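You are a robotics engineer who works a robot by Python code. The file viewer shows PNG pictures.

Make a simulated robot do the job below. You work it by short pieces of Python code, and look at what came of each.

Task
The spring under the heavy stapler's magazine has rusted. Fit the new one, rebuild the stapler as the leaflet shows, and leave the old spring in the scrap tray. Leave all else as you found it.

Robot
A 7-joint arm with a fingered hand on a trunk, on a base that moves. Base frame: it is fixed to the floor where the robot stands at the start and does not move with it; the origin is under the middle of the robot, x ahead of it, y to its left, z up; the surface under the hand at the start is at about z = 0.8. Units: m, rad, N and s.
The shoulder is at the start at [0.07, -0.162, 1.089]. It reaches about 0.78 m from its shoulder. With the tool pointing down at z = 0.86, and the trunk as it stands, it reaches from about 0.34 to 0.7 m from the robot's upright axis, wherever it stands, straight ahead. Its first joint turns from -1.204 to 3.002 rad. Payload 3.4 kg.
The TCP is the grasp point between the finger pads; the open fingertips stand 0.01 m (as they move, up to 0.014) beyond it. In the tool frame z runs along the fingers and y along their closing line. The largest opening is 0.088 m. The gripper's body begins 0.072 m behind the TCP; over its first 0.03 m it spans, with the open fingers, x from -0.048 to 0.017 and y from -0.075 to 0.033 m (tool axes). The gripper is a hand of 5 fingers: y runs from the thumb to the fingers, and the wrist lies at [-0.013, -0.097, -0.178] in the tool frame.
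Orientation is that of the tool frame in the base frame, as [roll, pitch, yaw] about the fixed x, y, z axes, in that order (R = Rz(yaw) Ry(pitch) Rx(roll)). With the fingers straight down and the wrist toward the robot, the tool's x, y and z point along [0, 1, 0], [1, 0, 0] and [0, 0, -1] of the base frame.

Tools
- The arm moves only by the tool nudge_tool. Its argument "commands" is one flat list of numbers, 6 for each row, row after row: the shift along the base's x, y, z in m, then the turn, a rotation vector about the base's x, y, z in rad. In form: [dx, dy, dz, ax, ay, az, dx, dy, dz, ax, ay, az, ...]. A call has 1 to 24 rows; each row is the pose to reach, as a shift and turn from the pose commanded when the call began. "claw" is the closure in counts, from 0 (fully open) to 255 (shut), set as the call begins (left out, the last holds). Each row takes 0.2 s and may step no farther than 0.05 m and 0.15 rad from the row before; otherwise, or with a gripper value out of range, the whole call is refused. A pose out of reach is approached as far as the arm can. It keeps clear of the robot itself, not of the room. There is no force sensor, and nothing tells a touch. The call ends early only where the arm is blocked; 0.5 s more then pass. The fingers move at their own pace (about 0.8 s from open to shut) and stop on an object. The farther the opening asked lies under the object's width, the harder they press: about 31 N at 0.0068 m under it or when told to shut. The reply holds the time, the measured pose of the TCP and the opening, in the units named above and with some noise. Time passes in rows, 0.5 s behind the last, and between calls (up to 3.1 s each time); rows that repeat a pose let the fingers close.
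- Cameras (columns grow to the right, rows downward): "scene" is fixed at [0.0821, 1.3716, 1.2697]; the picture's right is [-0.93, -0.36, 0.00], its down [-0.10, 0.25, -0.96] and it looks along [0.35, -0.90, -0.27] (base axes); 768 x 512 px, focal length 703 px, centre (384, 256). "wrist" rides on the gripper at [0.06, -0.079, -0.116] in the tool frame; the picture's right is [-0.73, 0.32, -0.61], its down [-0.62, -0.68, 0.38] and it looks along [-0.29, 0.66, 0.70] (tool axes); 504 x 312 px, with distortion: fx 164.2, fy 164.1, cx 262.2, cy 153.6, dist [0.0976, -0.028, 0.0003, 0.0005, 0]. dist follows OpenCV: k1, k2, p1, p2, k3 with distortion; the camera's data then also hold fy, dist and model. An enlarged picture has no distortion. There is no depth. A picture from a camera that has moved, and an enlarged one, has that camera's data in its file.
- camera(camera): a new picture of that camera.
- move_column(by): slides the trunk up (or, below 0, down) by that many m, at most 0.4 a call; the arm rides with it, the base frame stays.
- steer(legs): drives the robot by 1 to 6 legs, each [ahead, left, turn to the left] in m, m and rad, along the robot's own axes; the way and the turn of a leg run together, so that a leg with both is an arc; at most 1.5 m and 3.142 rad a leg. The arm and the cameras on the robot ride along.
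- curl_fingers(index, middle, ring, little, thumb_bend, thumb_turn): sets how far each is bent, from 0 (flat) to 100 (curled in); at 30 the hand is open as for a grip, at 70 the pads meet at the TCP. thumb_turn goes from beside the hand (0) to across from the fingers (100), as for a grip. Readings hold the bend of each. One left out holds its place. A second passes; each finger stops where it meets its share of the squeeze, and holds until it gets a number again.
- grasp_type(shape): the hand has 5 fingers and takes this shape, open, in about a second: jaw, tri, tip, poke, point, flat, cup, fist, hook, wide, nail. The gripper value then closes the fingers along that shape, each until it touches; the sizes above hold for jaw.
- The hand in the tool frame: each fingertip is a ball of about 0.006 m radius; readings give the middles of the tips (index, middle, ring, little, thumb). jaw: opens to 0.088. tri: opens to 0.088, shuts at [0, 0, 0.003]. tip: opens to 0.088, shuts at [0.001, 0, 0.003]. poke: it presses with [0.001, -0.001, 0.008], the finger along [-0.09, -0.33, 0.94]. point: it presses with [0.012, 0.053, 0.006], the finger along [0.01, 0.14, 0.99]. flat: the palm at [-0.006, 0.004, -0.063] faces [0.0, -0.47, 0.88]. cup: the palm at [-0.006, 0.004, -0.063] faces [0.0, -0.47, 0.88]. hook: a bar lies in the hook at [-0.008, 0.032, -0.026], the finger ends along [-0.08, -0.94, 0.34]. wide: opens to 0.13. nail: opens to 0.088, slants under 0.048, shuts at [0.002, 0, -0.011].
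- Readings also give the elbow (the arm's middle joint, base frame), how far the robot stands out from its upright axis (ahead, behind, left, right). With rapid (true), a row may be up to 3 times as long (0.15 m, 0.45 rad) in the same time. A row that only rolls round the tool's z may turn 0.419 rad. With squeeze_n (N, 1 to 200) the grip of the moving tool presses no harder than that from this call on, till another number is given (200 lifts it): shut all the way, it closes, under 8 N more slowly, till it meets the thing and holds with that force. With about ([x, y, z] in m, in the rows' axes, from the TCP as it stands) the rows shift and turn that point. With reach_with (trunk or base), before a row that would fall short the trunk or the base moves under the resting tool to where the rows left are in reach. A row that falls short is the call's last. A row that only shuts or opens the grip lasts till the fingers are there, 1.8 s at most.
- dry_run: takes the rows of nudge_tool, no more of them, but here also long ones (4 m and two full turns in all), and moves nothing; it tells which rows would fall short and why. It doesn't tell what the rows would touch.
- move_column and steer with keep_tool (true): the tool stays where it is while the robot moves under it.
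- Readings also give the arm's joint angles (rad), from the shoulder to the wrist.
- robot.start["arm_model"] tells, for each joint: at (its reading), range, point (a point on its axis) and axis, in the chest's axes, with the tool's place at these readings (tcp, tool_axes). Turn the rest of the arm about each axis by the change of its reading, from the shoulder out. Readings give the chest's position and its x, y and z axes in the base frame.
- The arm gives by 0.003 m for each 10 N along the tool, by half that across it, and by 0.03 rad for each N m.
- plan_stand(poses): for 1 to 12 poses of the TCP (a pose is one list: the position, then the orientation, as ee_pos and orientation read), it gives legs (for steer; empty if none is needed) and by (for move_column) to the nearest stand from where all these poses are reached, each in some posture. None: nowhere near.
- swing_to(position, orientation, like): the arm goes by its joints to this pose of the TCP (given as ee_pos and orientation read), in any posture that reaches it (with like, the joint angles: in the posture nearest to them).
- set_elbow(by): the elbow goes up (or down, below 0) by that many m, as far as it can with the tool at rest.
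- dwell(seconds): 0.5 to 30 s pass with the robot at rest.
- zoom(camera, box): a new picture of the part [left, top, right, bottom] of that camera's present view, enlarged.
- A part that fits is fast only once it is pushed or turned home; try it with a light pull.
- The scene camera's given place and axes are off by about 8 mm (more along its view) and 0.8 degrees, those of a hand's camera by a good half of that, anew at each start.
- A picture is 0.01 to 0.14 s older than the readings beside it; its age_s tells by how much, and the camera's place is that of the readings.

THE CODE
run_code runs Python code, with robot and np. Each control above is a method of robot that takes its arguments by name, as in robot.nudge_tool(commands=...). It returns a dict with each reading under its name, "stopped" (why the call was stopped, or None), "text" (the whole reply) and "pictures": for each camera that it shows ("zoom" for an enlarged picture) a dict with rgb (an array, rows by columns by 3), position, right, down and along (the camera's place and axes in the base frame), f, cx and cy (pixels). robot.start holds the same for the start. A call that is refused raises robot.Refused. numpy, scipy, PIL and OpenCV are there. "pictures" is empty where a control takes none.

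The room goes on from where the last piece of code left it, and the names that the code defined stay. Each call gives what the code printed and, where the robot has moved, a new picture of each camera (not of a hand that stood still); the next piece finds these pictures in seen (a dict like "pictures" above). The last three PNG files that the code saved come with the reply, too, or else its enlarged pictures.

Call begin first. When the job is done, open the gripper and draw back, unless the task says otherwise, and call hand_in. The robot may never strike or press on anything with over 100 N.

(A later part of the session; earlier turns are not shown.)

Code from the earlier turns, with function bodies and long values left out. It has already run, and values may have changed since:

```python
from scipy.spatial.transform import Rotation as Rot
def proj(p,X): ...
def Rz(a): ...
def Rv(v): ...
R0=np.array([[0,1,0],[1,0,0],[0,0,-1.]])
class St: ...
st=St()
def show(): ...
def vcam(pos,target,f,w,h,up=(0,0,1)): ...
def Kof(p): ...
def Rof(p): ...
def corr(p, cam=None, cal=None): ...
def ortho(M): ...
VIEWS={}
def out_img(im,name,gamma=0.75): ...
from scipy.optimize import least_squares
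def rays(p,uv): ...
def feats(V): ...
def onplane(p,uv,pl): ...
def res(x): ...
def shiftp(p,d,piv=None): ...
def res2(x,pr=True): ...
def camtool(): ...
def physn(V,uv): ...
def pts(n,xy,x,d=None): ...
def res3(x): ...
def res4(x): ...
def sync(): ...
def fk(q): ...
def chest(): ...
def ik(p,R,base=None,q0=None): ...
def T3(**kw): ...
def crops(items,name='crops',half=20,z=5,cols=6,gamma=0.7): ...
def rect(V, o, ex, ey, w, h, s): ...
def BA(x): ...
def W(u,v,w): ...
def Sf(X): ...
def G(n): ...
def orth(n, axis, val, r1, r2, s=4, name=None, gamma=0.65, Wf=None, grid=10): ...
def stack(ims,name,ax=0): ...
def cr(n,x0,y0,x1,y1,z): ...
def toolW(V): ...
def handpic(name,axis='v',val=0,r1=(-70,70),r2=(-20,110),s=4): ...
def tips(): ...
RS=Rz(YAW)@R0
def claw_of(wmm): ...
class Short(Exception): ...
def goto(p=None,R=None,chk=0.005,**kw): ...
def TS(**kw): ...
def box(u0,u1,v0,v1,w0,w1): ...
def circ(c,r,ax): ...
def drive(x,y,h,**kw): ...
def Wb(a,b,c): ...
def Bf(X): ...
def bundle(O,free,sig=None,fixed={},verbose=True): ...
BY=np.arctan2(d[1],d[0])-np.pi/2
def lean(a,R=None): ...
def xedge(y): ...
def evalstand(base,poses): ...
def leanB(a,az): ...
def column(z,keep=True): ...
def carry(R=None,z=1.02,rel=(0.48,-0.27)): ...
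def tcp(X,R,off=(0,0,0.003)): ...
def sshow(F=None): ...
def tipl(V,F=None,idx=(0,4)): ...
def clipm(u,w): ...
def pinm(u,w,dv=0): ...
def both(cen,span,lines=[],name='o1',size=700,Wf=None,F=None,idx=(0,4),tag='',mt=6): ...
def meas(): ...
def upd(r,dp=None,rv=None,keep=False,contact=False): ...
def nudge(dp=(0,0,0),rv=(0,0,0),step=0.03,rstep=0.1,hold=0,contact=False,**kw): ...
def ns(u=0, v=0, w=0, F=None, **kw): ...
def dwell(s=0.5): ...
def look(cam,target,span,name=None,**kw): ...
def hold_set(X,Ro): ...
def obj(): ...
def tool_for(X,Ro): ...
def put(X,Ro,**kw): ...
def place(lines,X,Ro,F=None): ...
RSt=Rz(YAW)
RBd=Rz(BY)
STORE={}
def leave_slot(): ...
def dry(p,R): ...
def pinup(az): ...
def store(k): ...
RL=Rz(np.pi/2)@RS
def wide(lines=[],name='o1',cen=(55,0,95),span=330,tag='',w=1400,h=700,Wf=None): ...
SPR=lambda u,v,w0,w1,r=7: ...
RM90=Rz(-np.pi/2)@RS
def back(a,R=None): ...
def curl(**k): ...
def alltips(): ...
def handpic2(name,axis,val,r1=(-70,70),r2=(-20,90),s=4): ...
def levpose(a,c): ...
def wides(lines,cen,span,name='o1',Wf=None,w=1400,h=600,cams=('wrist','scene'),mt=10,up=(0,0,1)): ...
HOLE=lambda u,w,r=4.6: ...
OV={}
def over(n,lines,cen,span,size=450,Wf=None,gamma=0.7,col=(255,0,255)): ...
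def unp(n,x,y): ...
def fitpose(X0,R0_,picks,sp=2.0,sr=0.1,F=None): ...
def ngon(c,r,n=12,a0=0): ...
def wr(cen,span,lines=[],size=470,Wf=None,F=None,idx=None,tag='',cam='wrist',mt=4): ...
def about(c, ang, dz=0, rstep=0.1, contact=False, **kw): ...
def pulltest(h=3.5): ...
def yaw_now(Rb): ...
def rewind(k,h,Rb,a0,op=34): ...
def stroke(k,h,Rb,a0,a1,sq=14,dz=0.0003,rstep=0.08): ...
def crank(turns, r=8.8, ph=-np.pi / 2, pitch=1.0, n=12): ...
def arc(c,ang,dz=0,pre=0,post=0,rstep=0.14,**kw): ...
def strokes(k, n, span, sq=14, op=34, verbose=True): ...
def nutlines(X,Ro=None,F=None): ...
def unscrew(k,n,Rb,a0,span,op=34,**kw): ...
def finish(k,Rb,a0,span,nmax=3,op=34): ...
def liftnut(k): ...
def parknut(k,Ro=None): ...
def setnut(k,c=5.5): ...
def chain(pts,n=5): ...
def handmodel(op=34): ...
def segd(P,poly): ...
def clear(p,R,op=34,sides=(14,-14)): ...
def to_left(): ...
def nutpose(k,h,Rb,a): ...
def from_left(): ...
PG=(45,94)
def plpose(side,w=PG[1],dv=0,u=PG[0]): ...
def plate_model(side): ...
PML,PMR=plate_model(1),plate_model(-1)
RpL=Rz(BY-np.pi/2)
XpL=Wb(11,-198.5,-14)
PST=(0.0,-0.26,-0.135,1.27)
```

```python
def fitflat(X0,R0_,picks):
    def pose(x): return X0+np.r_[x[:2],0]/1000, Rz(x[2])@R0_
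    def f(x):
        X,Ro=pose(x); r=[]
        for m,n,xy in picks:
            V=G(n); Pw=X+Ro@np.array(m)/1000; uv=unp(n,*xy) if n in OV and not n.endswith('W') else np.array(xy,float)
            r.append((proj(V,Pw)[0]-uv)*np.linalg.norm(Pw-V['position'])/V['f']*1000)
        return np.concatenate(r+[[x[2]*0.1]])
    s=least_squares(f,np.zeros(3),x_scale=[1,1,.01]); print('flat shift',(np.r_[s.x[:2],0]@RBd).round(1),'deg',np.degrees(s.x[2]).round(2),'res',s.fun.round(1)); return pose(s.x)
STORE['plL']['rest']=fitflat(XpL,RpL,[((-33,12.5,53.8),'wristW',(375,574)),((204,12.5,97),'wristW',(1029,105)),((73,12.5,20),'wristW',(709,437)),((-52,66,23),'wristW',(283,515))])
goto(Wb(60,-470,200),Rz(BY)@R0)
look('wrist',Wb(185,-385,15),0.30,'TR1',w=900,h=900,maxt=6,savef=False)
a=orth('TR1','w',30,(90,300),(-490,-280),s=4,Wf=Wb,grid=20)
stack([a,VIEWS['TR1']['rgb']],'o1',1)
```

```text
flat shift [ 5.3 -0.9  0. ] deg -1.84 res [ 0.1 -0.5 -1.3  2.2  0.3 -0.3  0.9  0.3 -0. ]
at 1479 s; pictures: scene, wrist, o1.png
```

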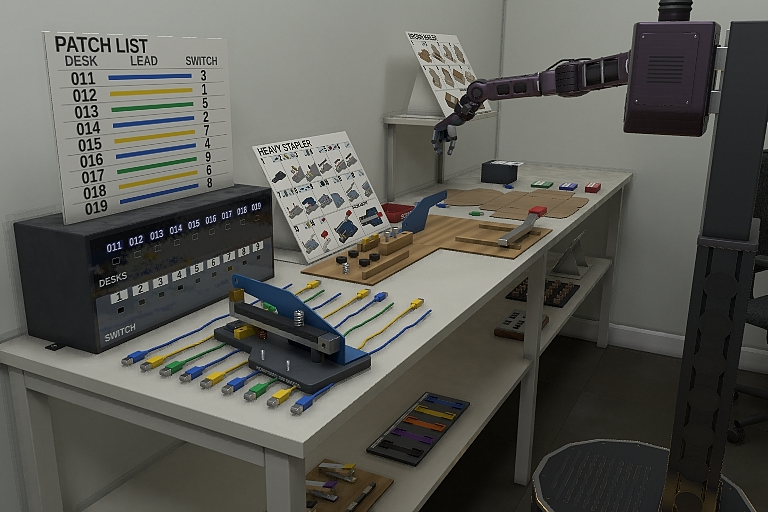

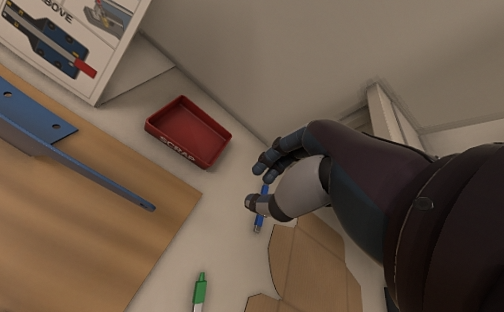

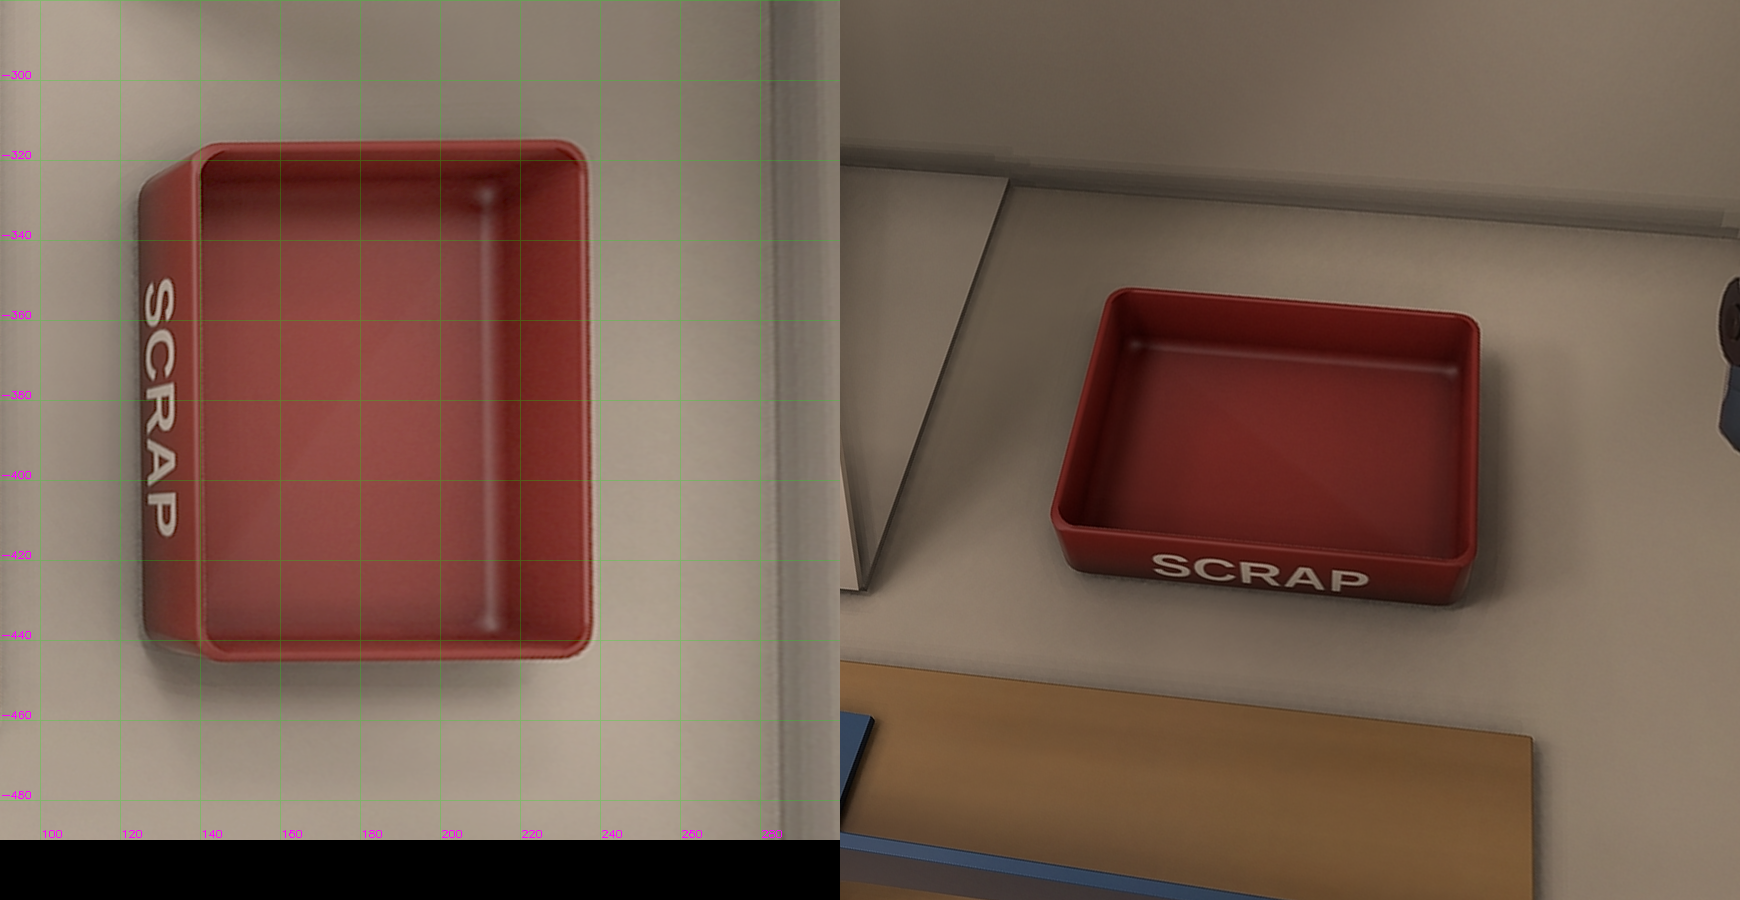

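```python
def plpose(side,w=PG[1],dv=0,u=PG[0],ln=0.25):
    R=lean(-side*ln,RM90 if side<0 else RL)
    return tcp(W(u,side*14+dv,w),R,(0,-0.0002,0.0023)),R
for S in [(0.19,0.92,-0.6,1.38),(0.19,0.92,-0.6,1.33),(0.22,0.95,-0.7,1.35),(0.22,0.95,-0.7,1.30)]:
    print('R',S,evalstand(S,[plpose(-1,w) for w in (94,130,230)]))
carry(RS,z=1.03); column(1.35); drive(0.04,0.3,-0.135); drive(0.08,0.80,-0.135); drive(0.20,0.93,-0.65)
nudge(claw=claw_of(12),hold=1)
p,R=plpose(-1,190); goto(p,R); p,R=plpose(-1,116); goto(p,R,step=0.015)
sshow(); both((45,-10,100),110,PMR,idx=(0,1,4))
```

```text
R (0.19, 0.92, -0.6, 1.38) [-0.56, 0.07, 0.04]
R (0.19, 0.92, -0.6, 1.33) [0.06, 0.06, 0.0]
R (0.22, 0.95, -0.7, 1.35) [0.11, 0.07, 0.05]
R (0.22, 0.95, -0.7, 1.3) [0.06, 0.06, 0.02]
tcp [ 44.6 -13.4 118.1] idx [ 51.6 -25.5 116.9] mid [ 36.8 -26.4 117.3] th [ 44.   -1.9 112.3] w 9.6 q [ 1.22  0.01 -2.29  0.61  1.1  -1.34  2.29]
at 1497 s; pictures: scene, wrist, o1.png
```

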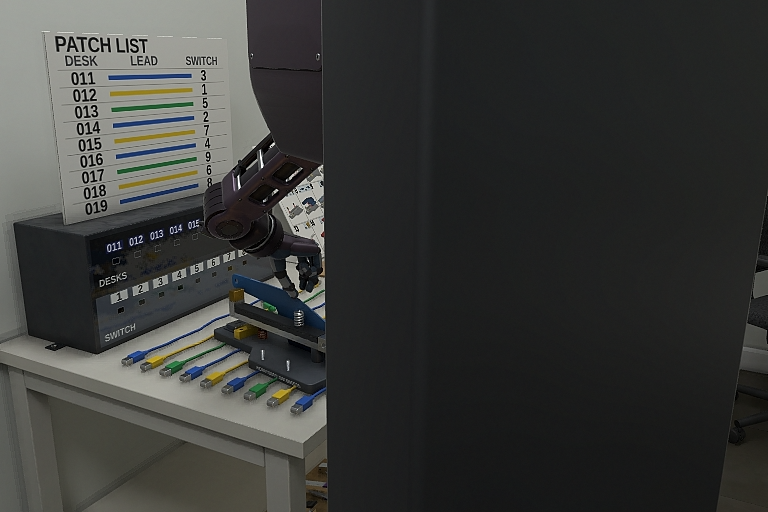

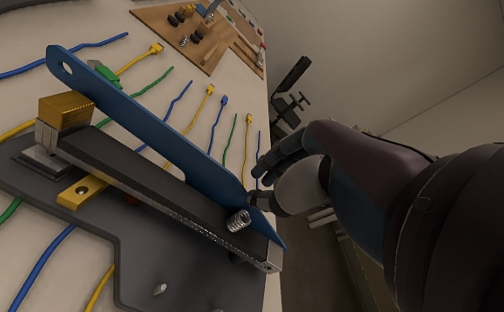

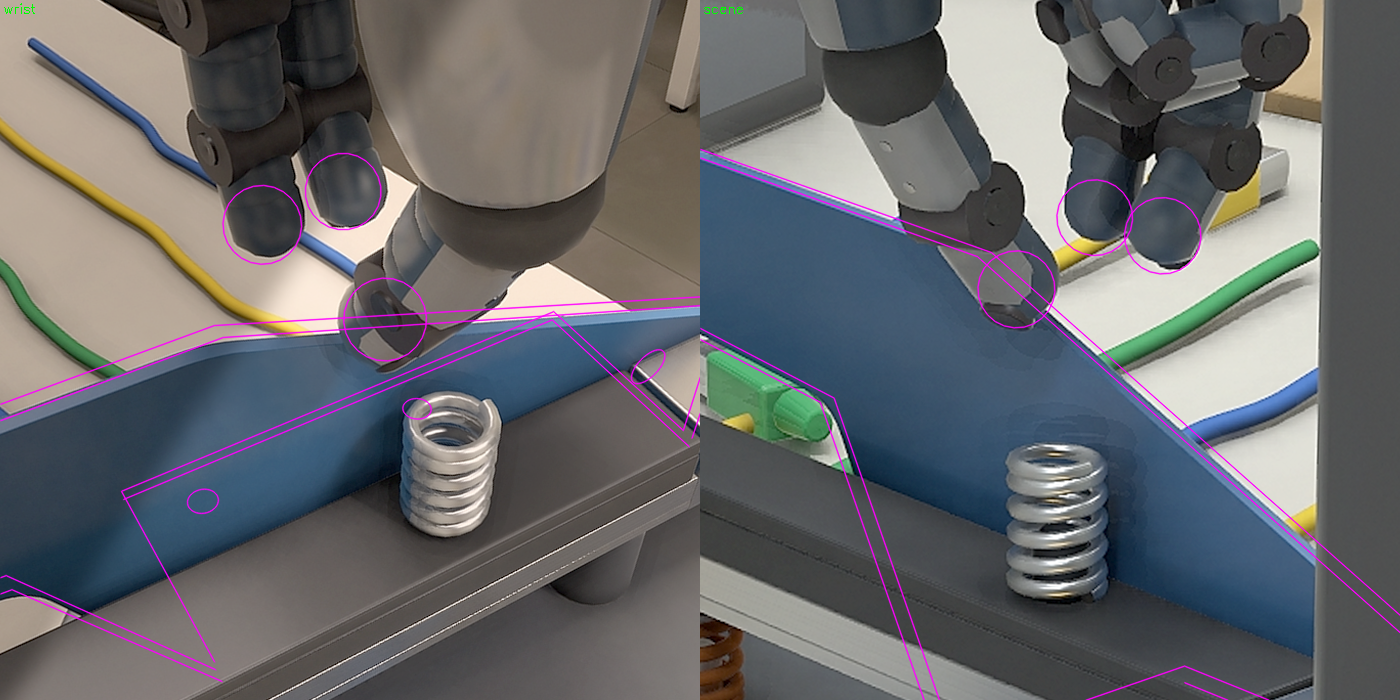

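```python
nudge(claw=claw_of(9),hold=2)
p,R=plpose(-1,108,-0.5,u=47.3); goto(p,R,step=0.004)
for i in range(4):
    ns(0,0,-3.5,contact=True); print(np.round(st.dev@RSt*1000,1),(st.devr*1000).round(0))
    if np.linalg.norm(st.dev)>0.0022: break
sshow(); both((42,-8,92),70,PMR[:2],idx=(0,1,4))
```

```text
[-0.2 -0.7 -0.3] [-1.  1. -3.]
[0.1 0.6 0. ] [-1.  2. -2.]
[1.1 0.4 0.2] [-0.  1. -2.]
[-1.1 -0.3  0.5] [-2.  0. -3.]
tcp [ 47.4 -14.4  96.8] idx [ 54.3 -26.2  95. ] mid [ 39.3 -26.2  95.9] th [48.3 -3.9 91.6] w 7.7 q [ 1.07 -0.1  -2.19  0.26  1.03 -1.26  2.12]
at 1502 s; pictures: scene, wrist, o1.png
```

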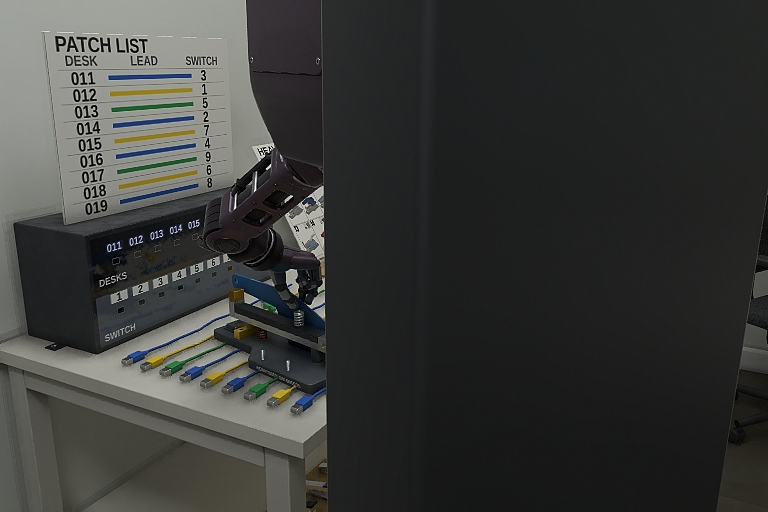

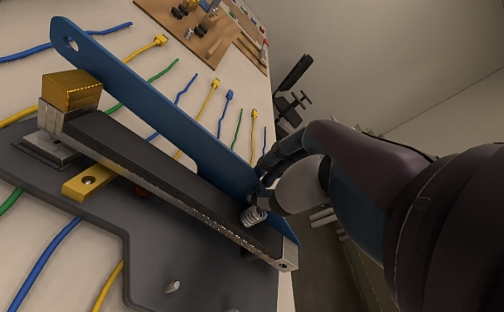

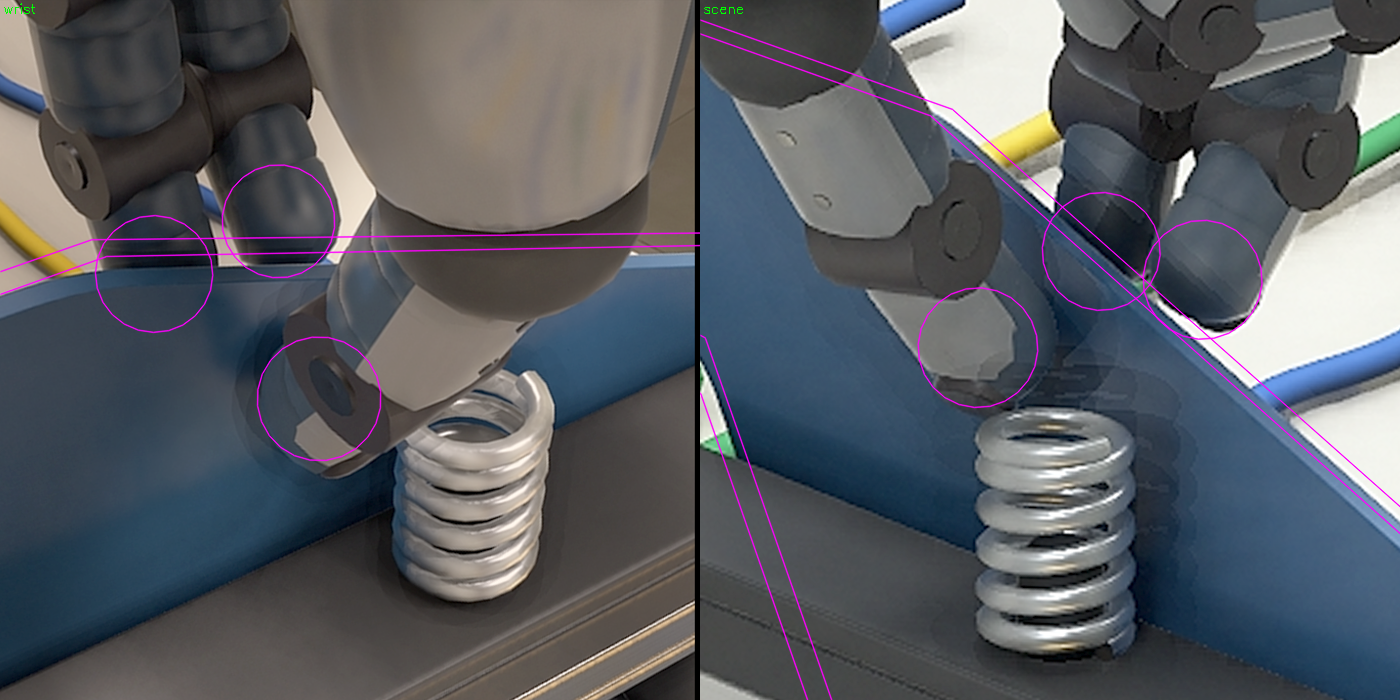

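```python
ns(0,0.6,-1.5,contact=True); print(np.round(st.dev@RSt*1000,1),st.q)
nudge(claw=255,squeeze_n=26,hold=4,contact=True); print(np.round(st.dev@RSt*1000,1),(st.devr*1000).round(0),st.w); alltips()
hold_set(W(0,0,1),RSt)
for i in range(3):
    ns(0,-0.2,2,contact=True); print(np.round(st.dev@RSt*1000,1),(st.devr@RSt*1000).round(0),st.w)
wides(place(PMR,*obj()),(85,-15,70),350,name='o1',h=700)
```

```text
[-0.5 -0.2  0.9] [ 1.061 -0.117 -2.19   0.222  1.035 -1.244  2.103]
[-0.5 -0.2  0.6] [ 0. -0. -1.] 0.0001
[[7.0, 5.0, 4.5], [-7.3, 5.8, 3.1], [-21.5, -5.1, -54.1], [-31.1, -5.2, -59.3], [-0.2, -3.9, 1.7]] [70.0, 70.0, 100.0, 100.0, 71.0, 100.0]
[-0.1 -1.5  0.8] [ 0.  0. -3.] 0.0001
[ 0.6 -0.6  0.9] [-3.  1. -3.] 0.0001
[ 0.6 -0.7  0.6] [ 1. -1. -3.] 0.0001
at 1508 s; pictures: scene, wrist, o1.png
```

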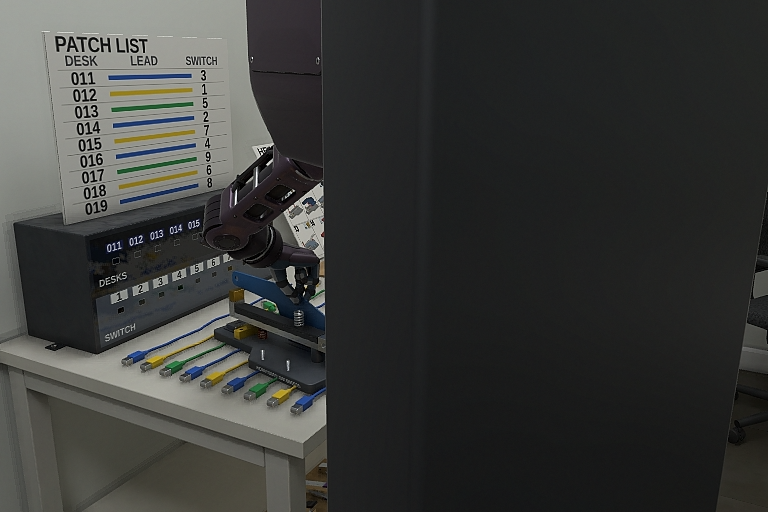

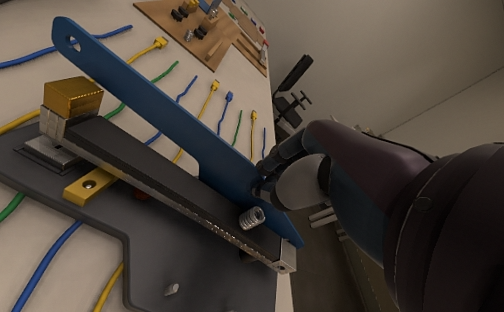

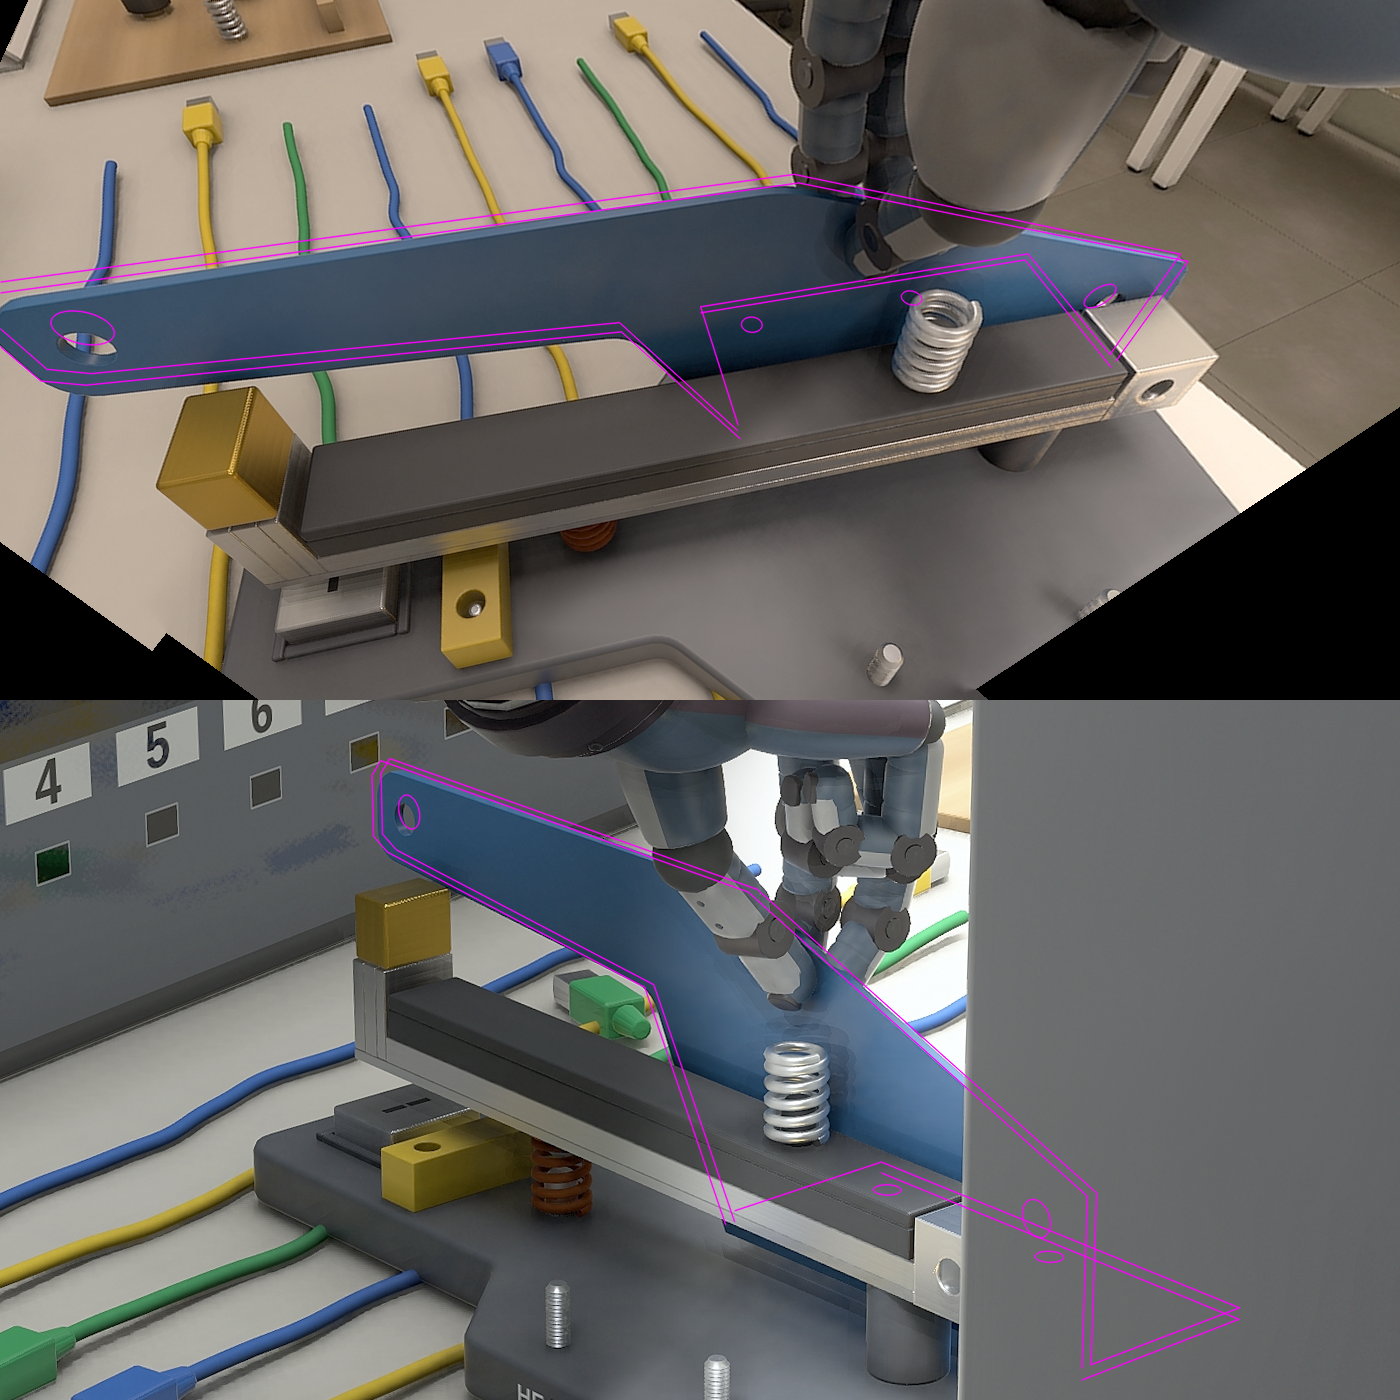

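```python
VIEWS['MG1']=VIEWS['wristW']; VIEWS['MG1s']=VIEWS['sceneW']
for i in range(4):
    ns(0,-0.2,3.2,contact=True); print(np.round(st.dev@RSt*1000,1),(st.devr@RSt*1000).round(0),st.w,st.q[3])
ns(0,-3,3,contact=True); print(np.round(st.dev@RSt*1000,1))
ns(0,-10,14,step=0.004); print(np.round(st.dev@RSt*1000,1),st.q)
wides(place(PMR,*obj()),(85,-25,85),350,name='o1',h=700)
```

```text
[ 0.7 -1.7  0.7] [-1. -1. -3.] 0.0001 0.417
[ 0.7 -0.9 -0.1] [ 1.  2. -5.] 0.0001 0.45
[ 0.4 -1.2  0.8] [ 1.  1. -4.] 0.0001 0.49
[ 1.1 -0.4  1.8] [-0. -1. -2.] 0.0001 0.539
[ 1.  -1.6  1.2]
[ 1.1 -2.   1.4] [ 1.204  0.093 -2.061  0.675  0.895 -1.412  2.234]
at 1513 s; pictures: scene, wrist, o1.png
```

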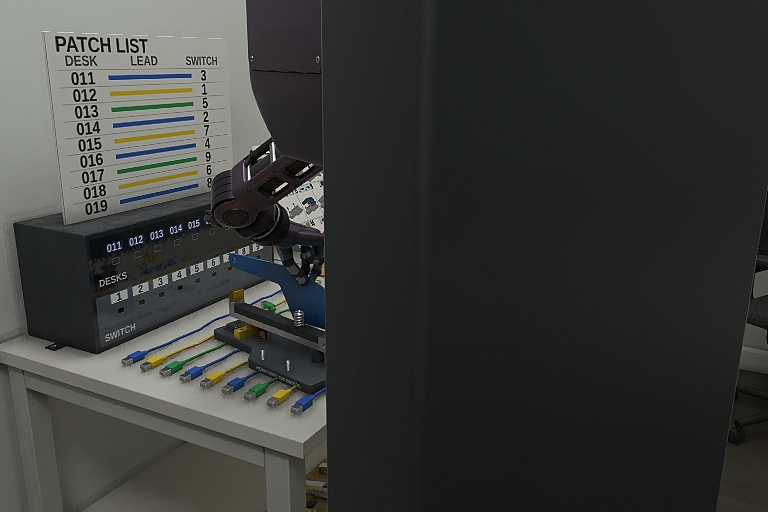

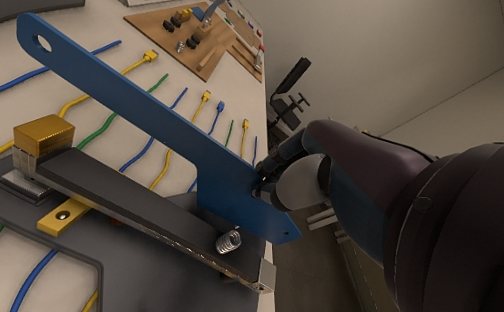

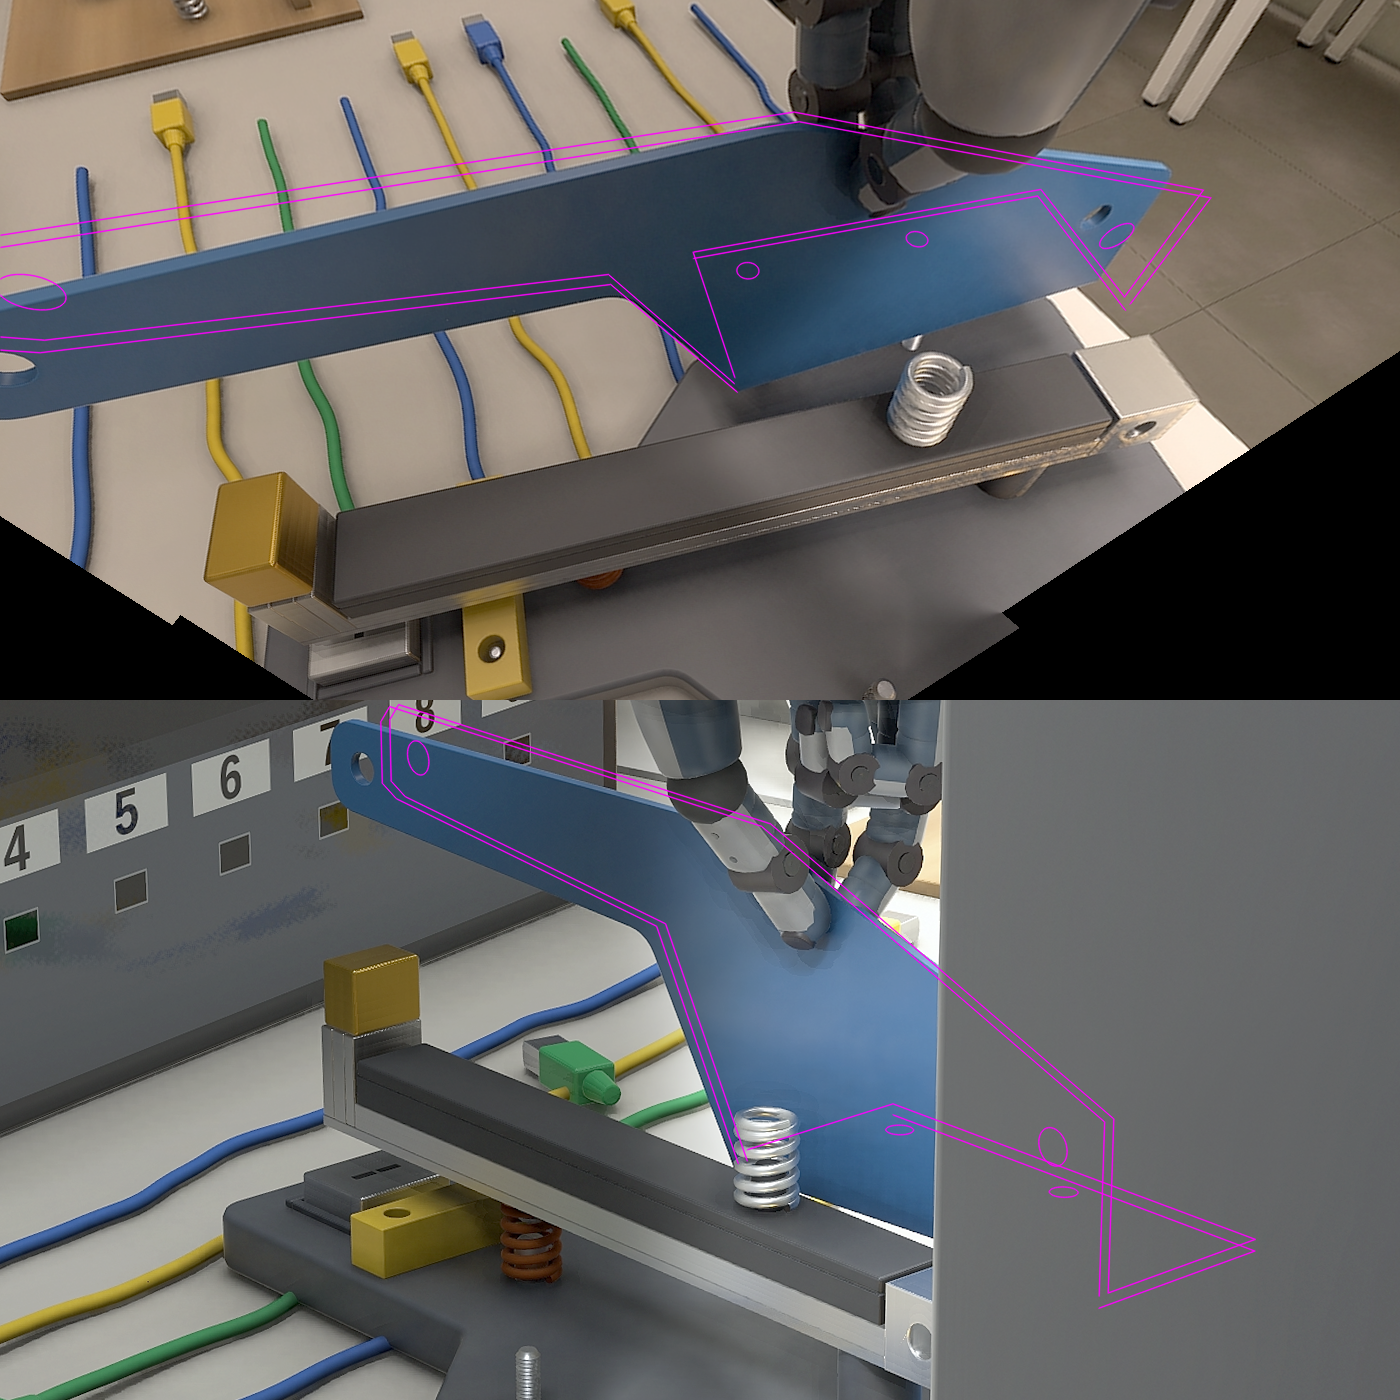

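```python
pk=[((204,-12.5,97),'sceneW',(361,69)),((-33,-12.5,53.8),'wristW',(1097,217)),((73,-12.5,20),'wristW',(737,391)),((-52,-12.5,20),'wristW',(1097,284)),((204,-12.5,97),'wristW',(3,371))]
X,Ro=fitpose(*obj(),pk,sp=30,sr=1); hold_set(X,Ro)
print('grip in plate',((Ro.T@(st.p+st.R@np.array([0,0,0.0025])-X))*1000).round(1))
nudge(RSt@np.array([0,-0.006,0.02]),(0,0,0.08),step=0.008); print(st.q)
nudge(RSt@np.array([0,-0.006,0.03]),(0,0,0.12),step=0.01); print(st.q)
nudge(RSt@np.array([0,0,0.045]),(0,0,0.3),step=0.012); print(st.q)
nudge((0,0,0),(0,0,0.8),rstep=0.06)
carry(z=1.04); show(); print(np.degrees(Rot.from_matrix(obj()[1]).as_rotvec()))
```

```text
shift [-0.57 -7.9  -0.84] rot deg [-0.77 -0.52  6.26] res mm [ 1.   -0.34  0.06  0.68 -0.1   0.58 -0.   -0.91 -0.21  0.45]
grip in plate [ 47.7 -13.   92.1]
[ 1.297  0.182 -2.122  0.894  0.904 -1.415  2.272]
[ 1.431  0.271 -2.217  1.134  0.908 -1.386  2.293]
[ 1.59   0.424 -2.272  1.464  0.752 -1.286  2.229]
t 1521.1 p [0.4122 0.4301 1.04  ] rpy [2.894, -0.002, 0.949] w 0.0001 q [ 1.494  1.248 -2.129  2.089  0.086 -0.759  1.656] base [0.197, 0.9377, -0.657] chest z 1.354
[-0.42   -0.8355 60.6325]
at 1521 s; pictures: scene, wrist
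```

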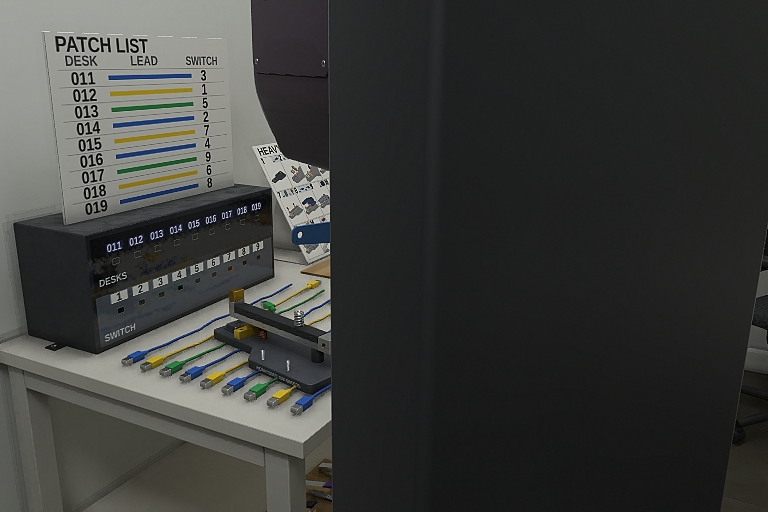

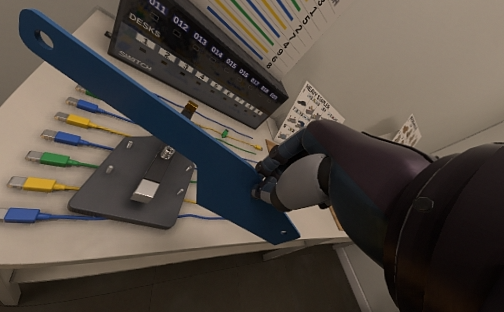

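```python
RpR=Rz(BY+np.pi/2); XpR=Wb(-69,-385,-14); PST2=(-0.03,-0.30,-0.135,1.28)
print(evalstand(PST2,[tool_for(XpR+[0,0,h],RpR) for h in (0,0.14)]))
drive(0.08,0.80,-0.135); drive(*PST2[:3]); column(PST2[3]); print(st.w)
put(XpR+[0,0,0.15],RpR,step=0.02,rstep=0.05); put(XpR+[0,0,0.025],RpR,step=0.015)
wides(place(PMR,*obj(),Bf),(-50,-310,65),420,name='o1',Wf=Wb,h=700); show()
```

```text
[0.43, 0.3]
0.0001
t 1537.1 p [ 0.5429 -0.5161  0.9041] rpy [2.906, 0.012, 1.321] w 0.0001 q [ 1.302  0.559 -1.997  1.541  0.253 -0.984  1.841] base [-0.0249, -0.3072, -0.128] chest z 1.284
at 1537 s; pictures: scene, wrist, o1.png
```

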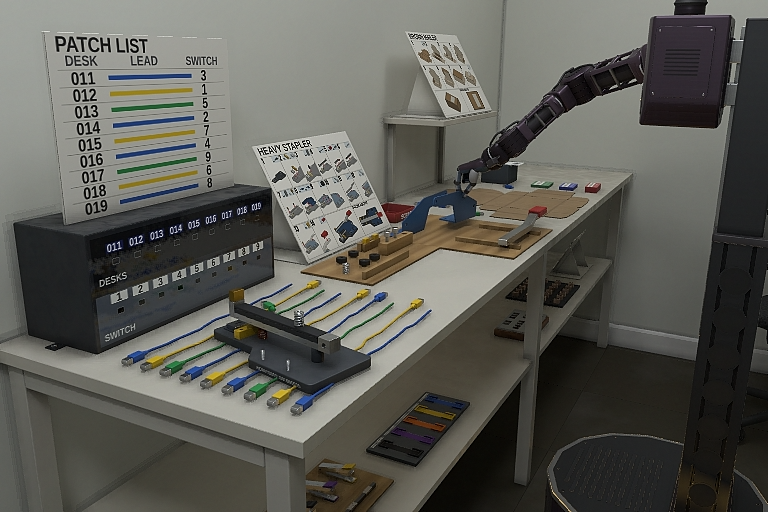

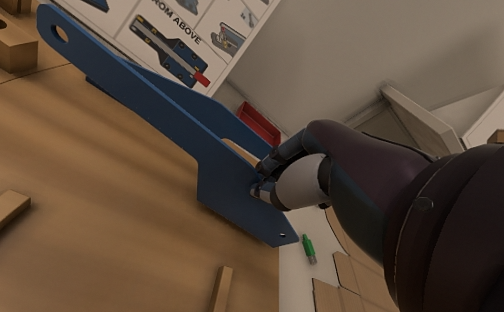

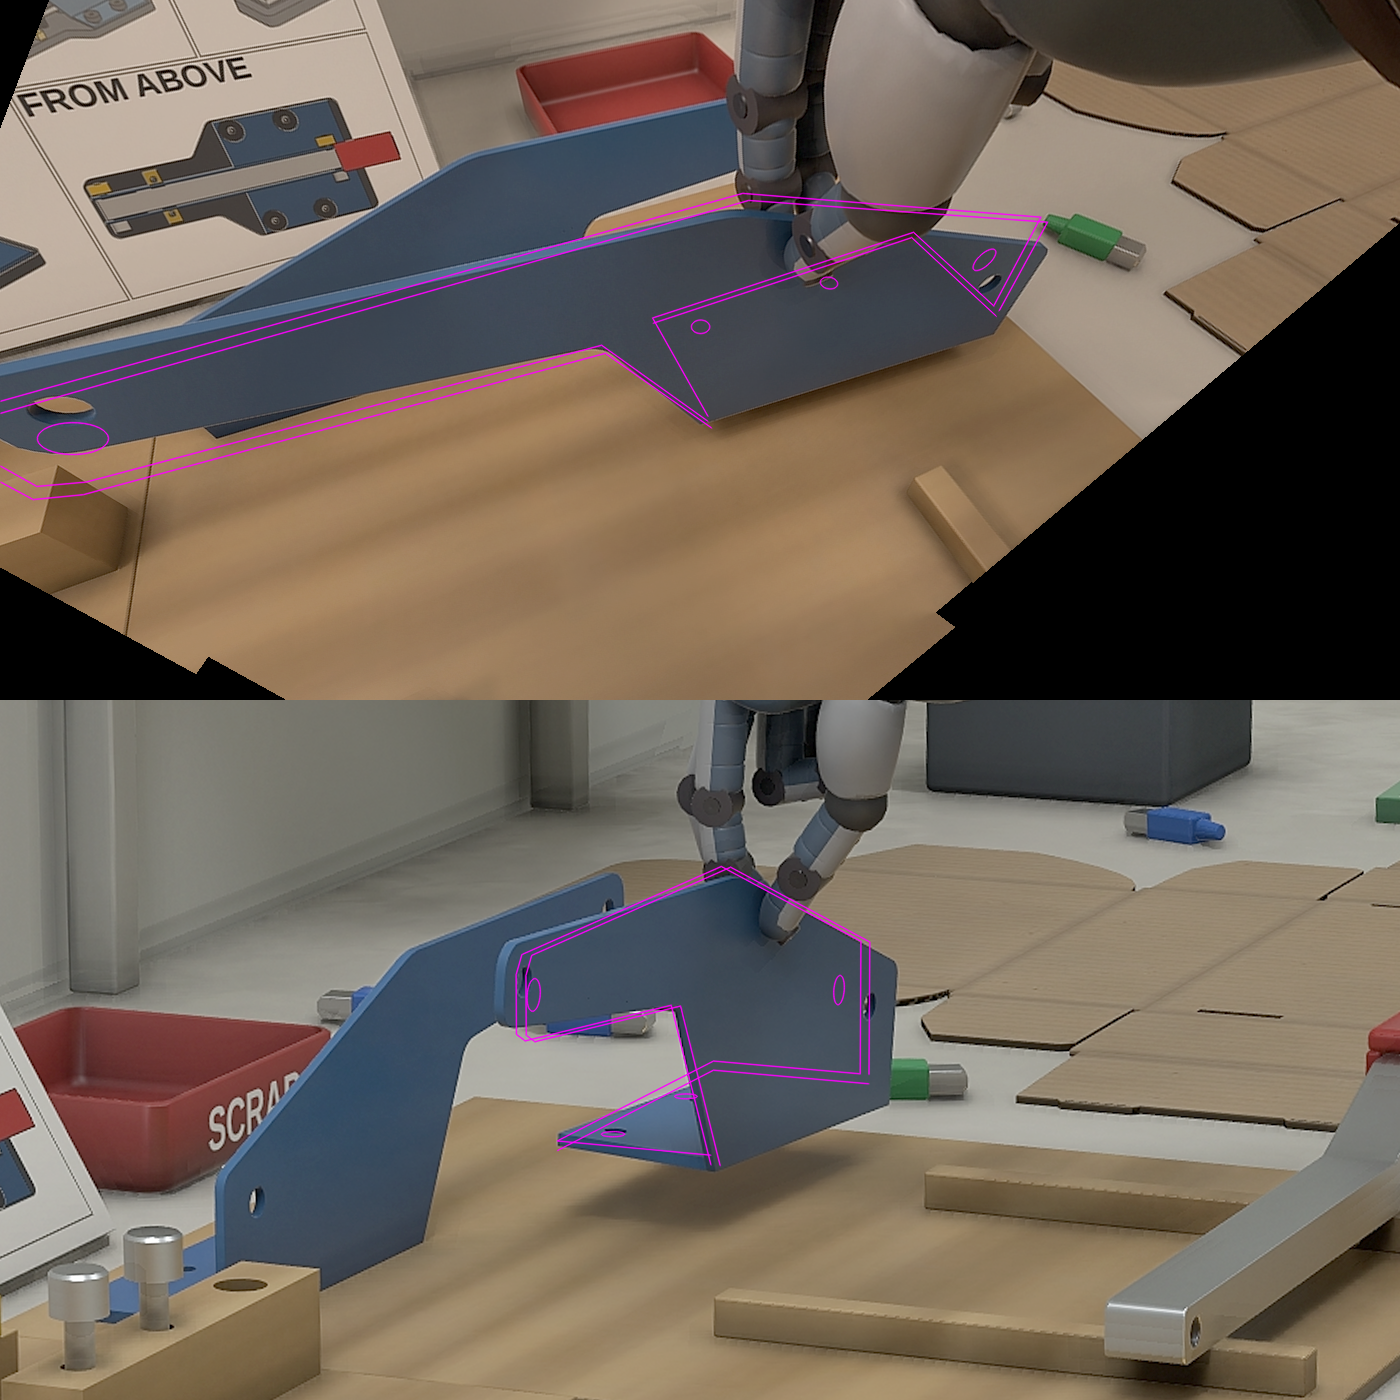

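```python
put(XpR+[0,0,0.008],RpR,step=0.005); d0=st.dev[2]
for i in range(7):
    ns(0,0,-1.5,contact=True); h=Bf(obj()[0])[2]+20; print(round(h,1),np.round(st.dev@RBd*1000,1),(st.devr@RBd*1000).round(0))
    if st.dev[2]>0.0017 and h<8.5 or h<5.2: break
wides(place(PMR,*obj(),Bf),(-50,-310,50),420,name='o2',Wf=Wb,h=600)
```

```text
12.9 [0.5 0.5 0.1] [-2. -0. -3.]
11.4 [-1.8 -0.2 -0.1] [-4.  0. -2.]
9.9 [-0.   1.1 -0.1] [-2.  0. -5.]
8.4 [-0.   1.   1.2] [-2. -1. -4.]
6.9 [0.7 1.  2.6] [-4. -2. -3.]
at 1541 s; pictures: scene, wrist, o2.png
```

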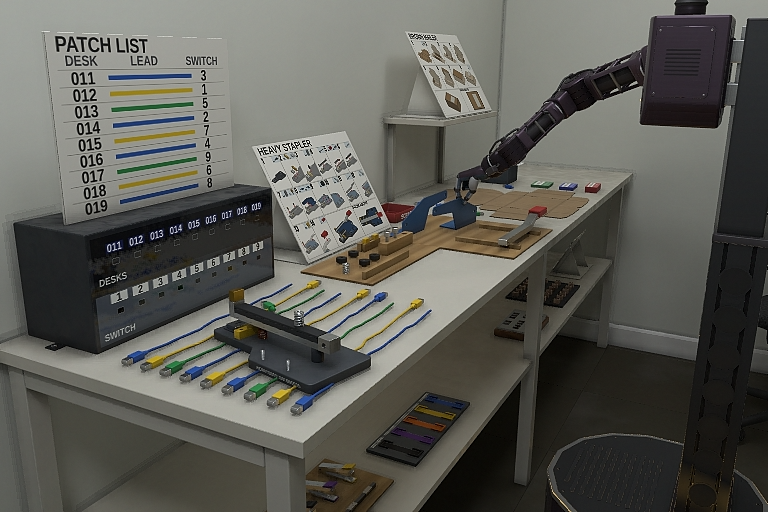

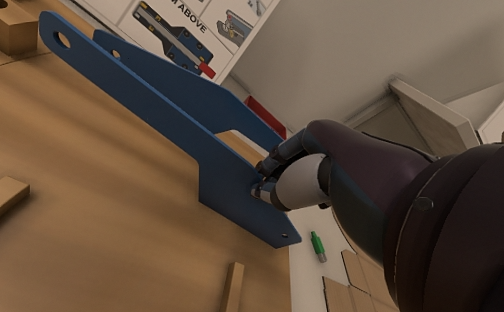

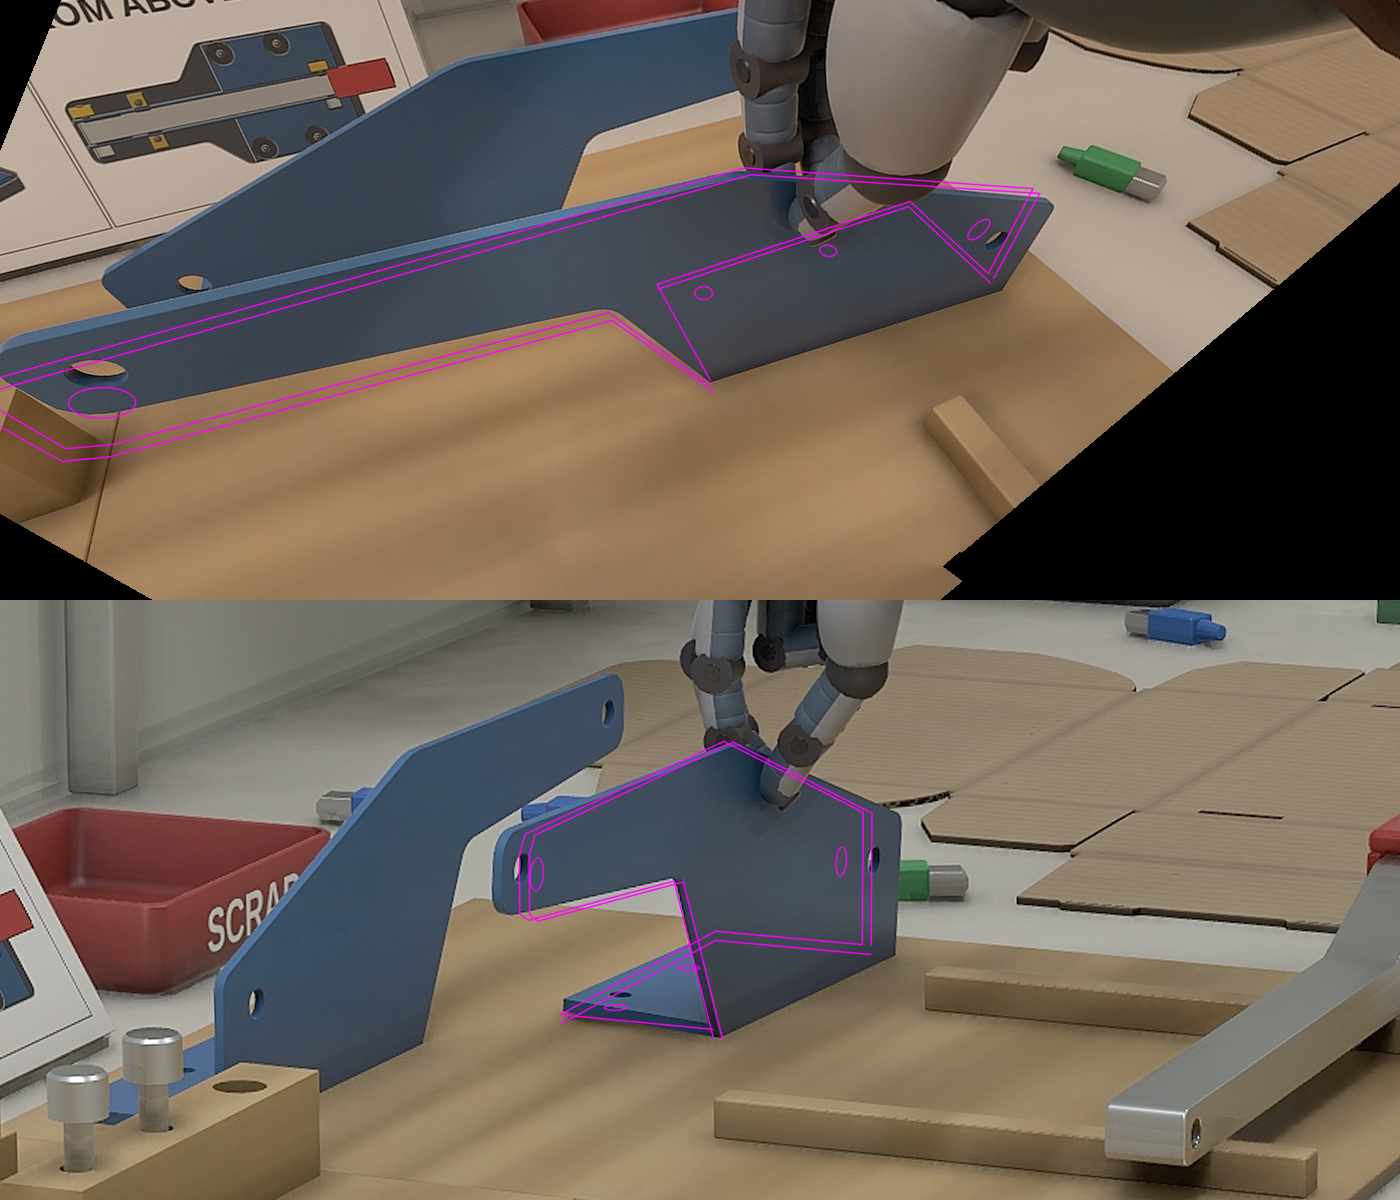

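```python
ns(3.5,0,0.8,F=BY,contact=True); print(np.round(st.dev@RBd*1000,1)); store('plR'); STORE['plR']['held']=st.held
nudge(claw=claw_of(18),hold=3)
ns(0,0,45,step=0.008)
wides(place(PMR,XpR,RpR,Bf),(-50,-310,55),440,name='o1',Wf=Wb,h=650)
```

```text
[-0.9 -0.3  1.2]
at 1544 s; pictures: scene, wrist, o1.png
```

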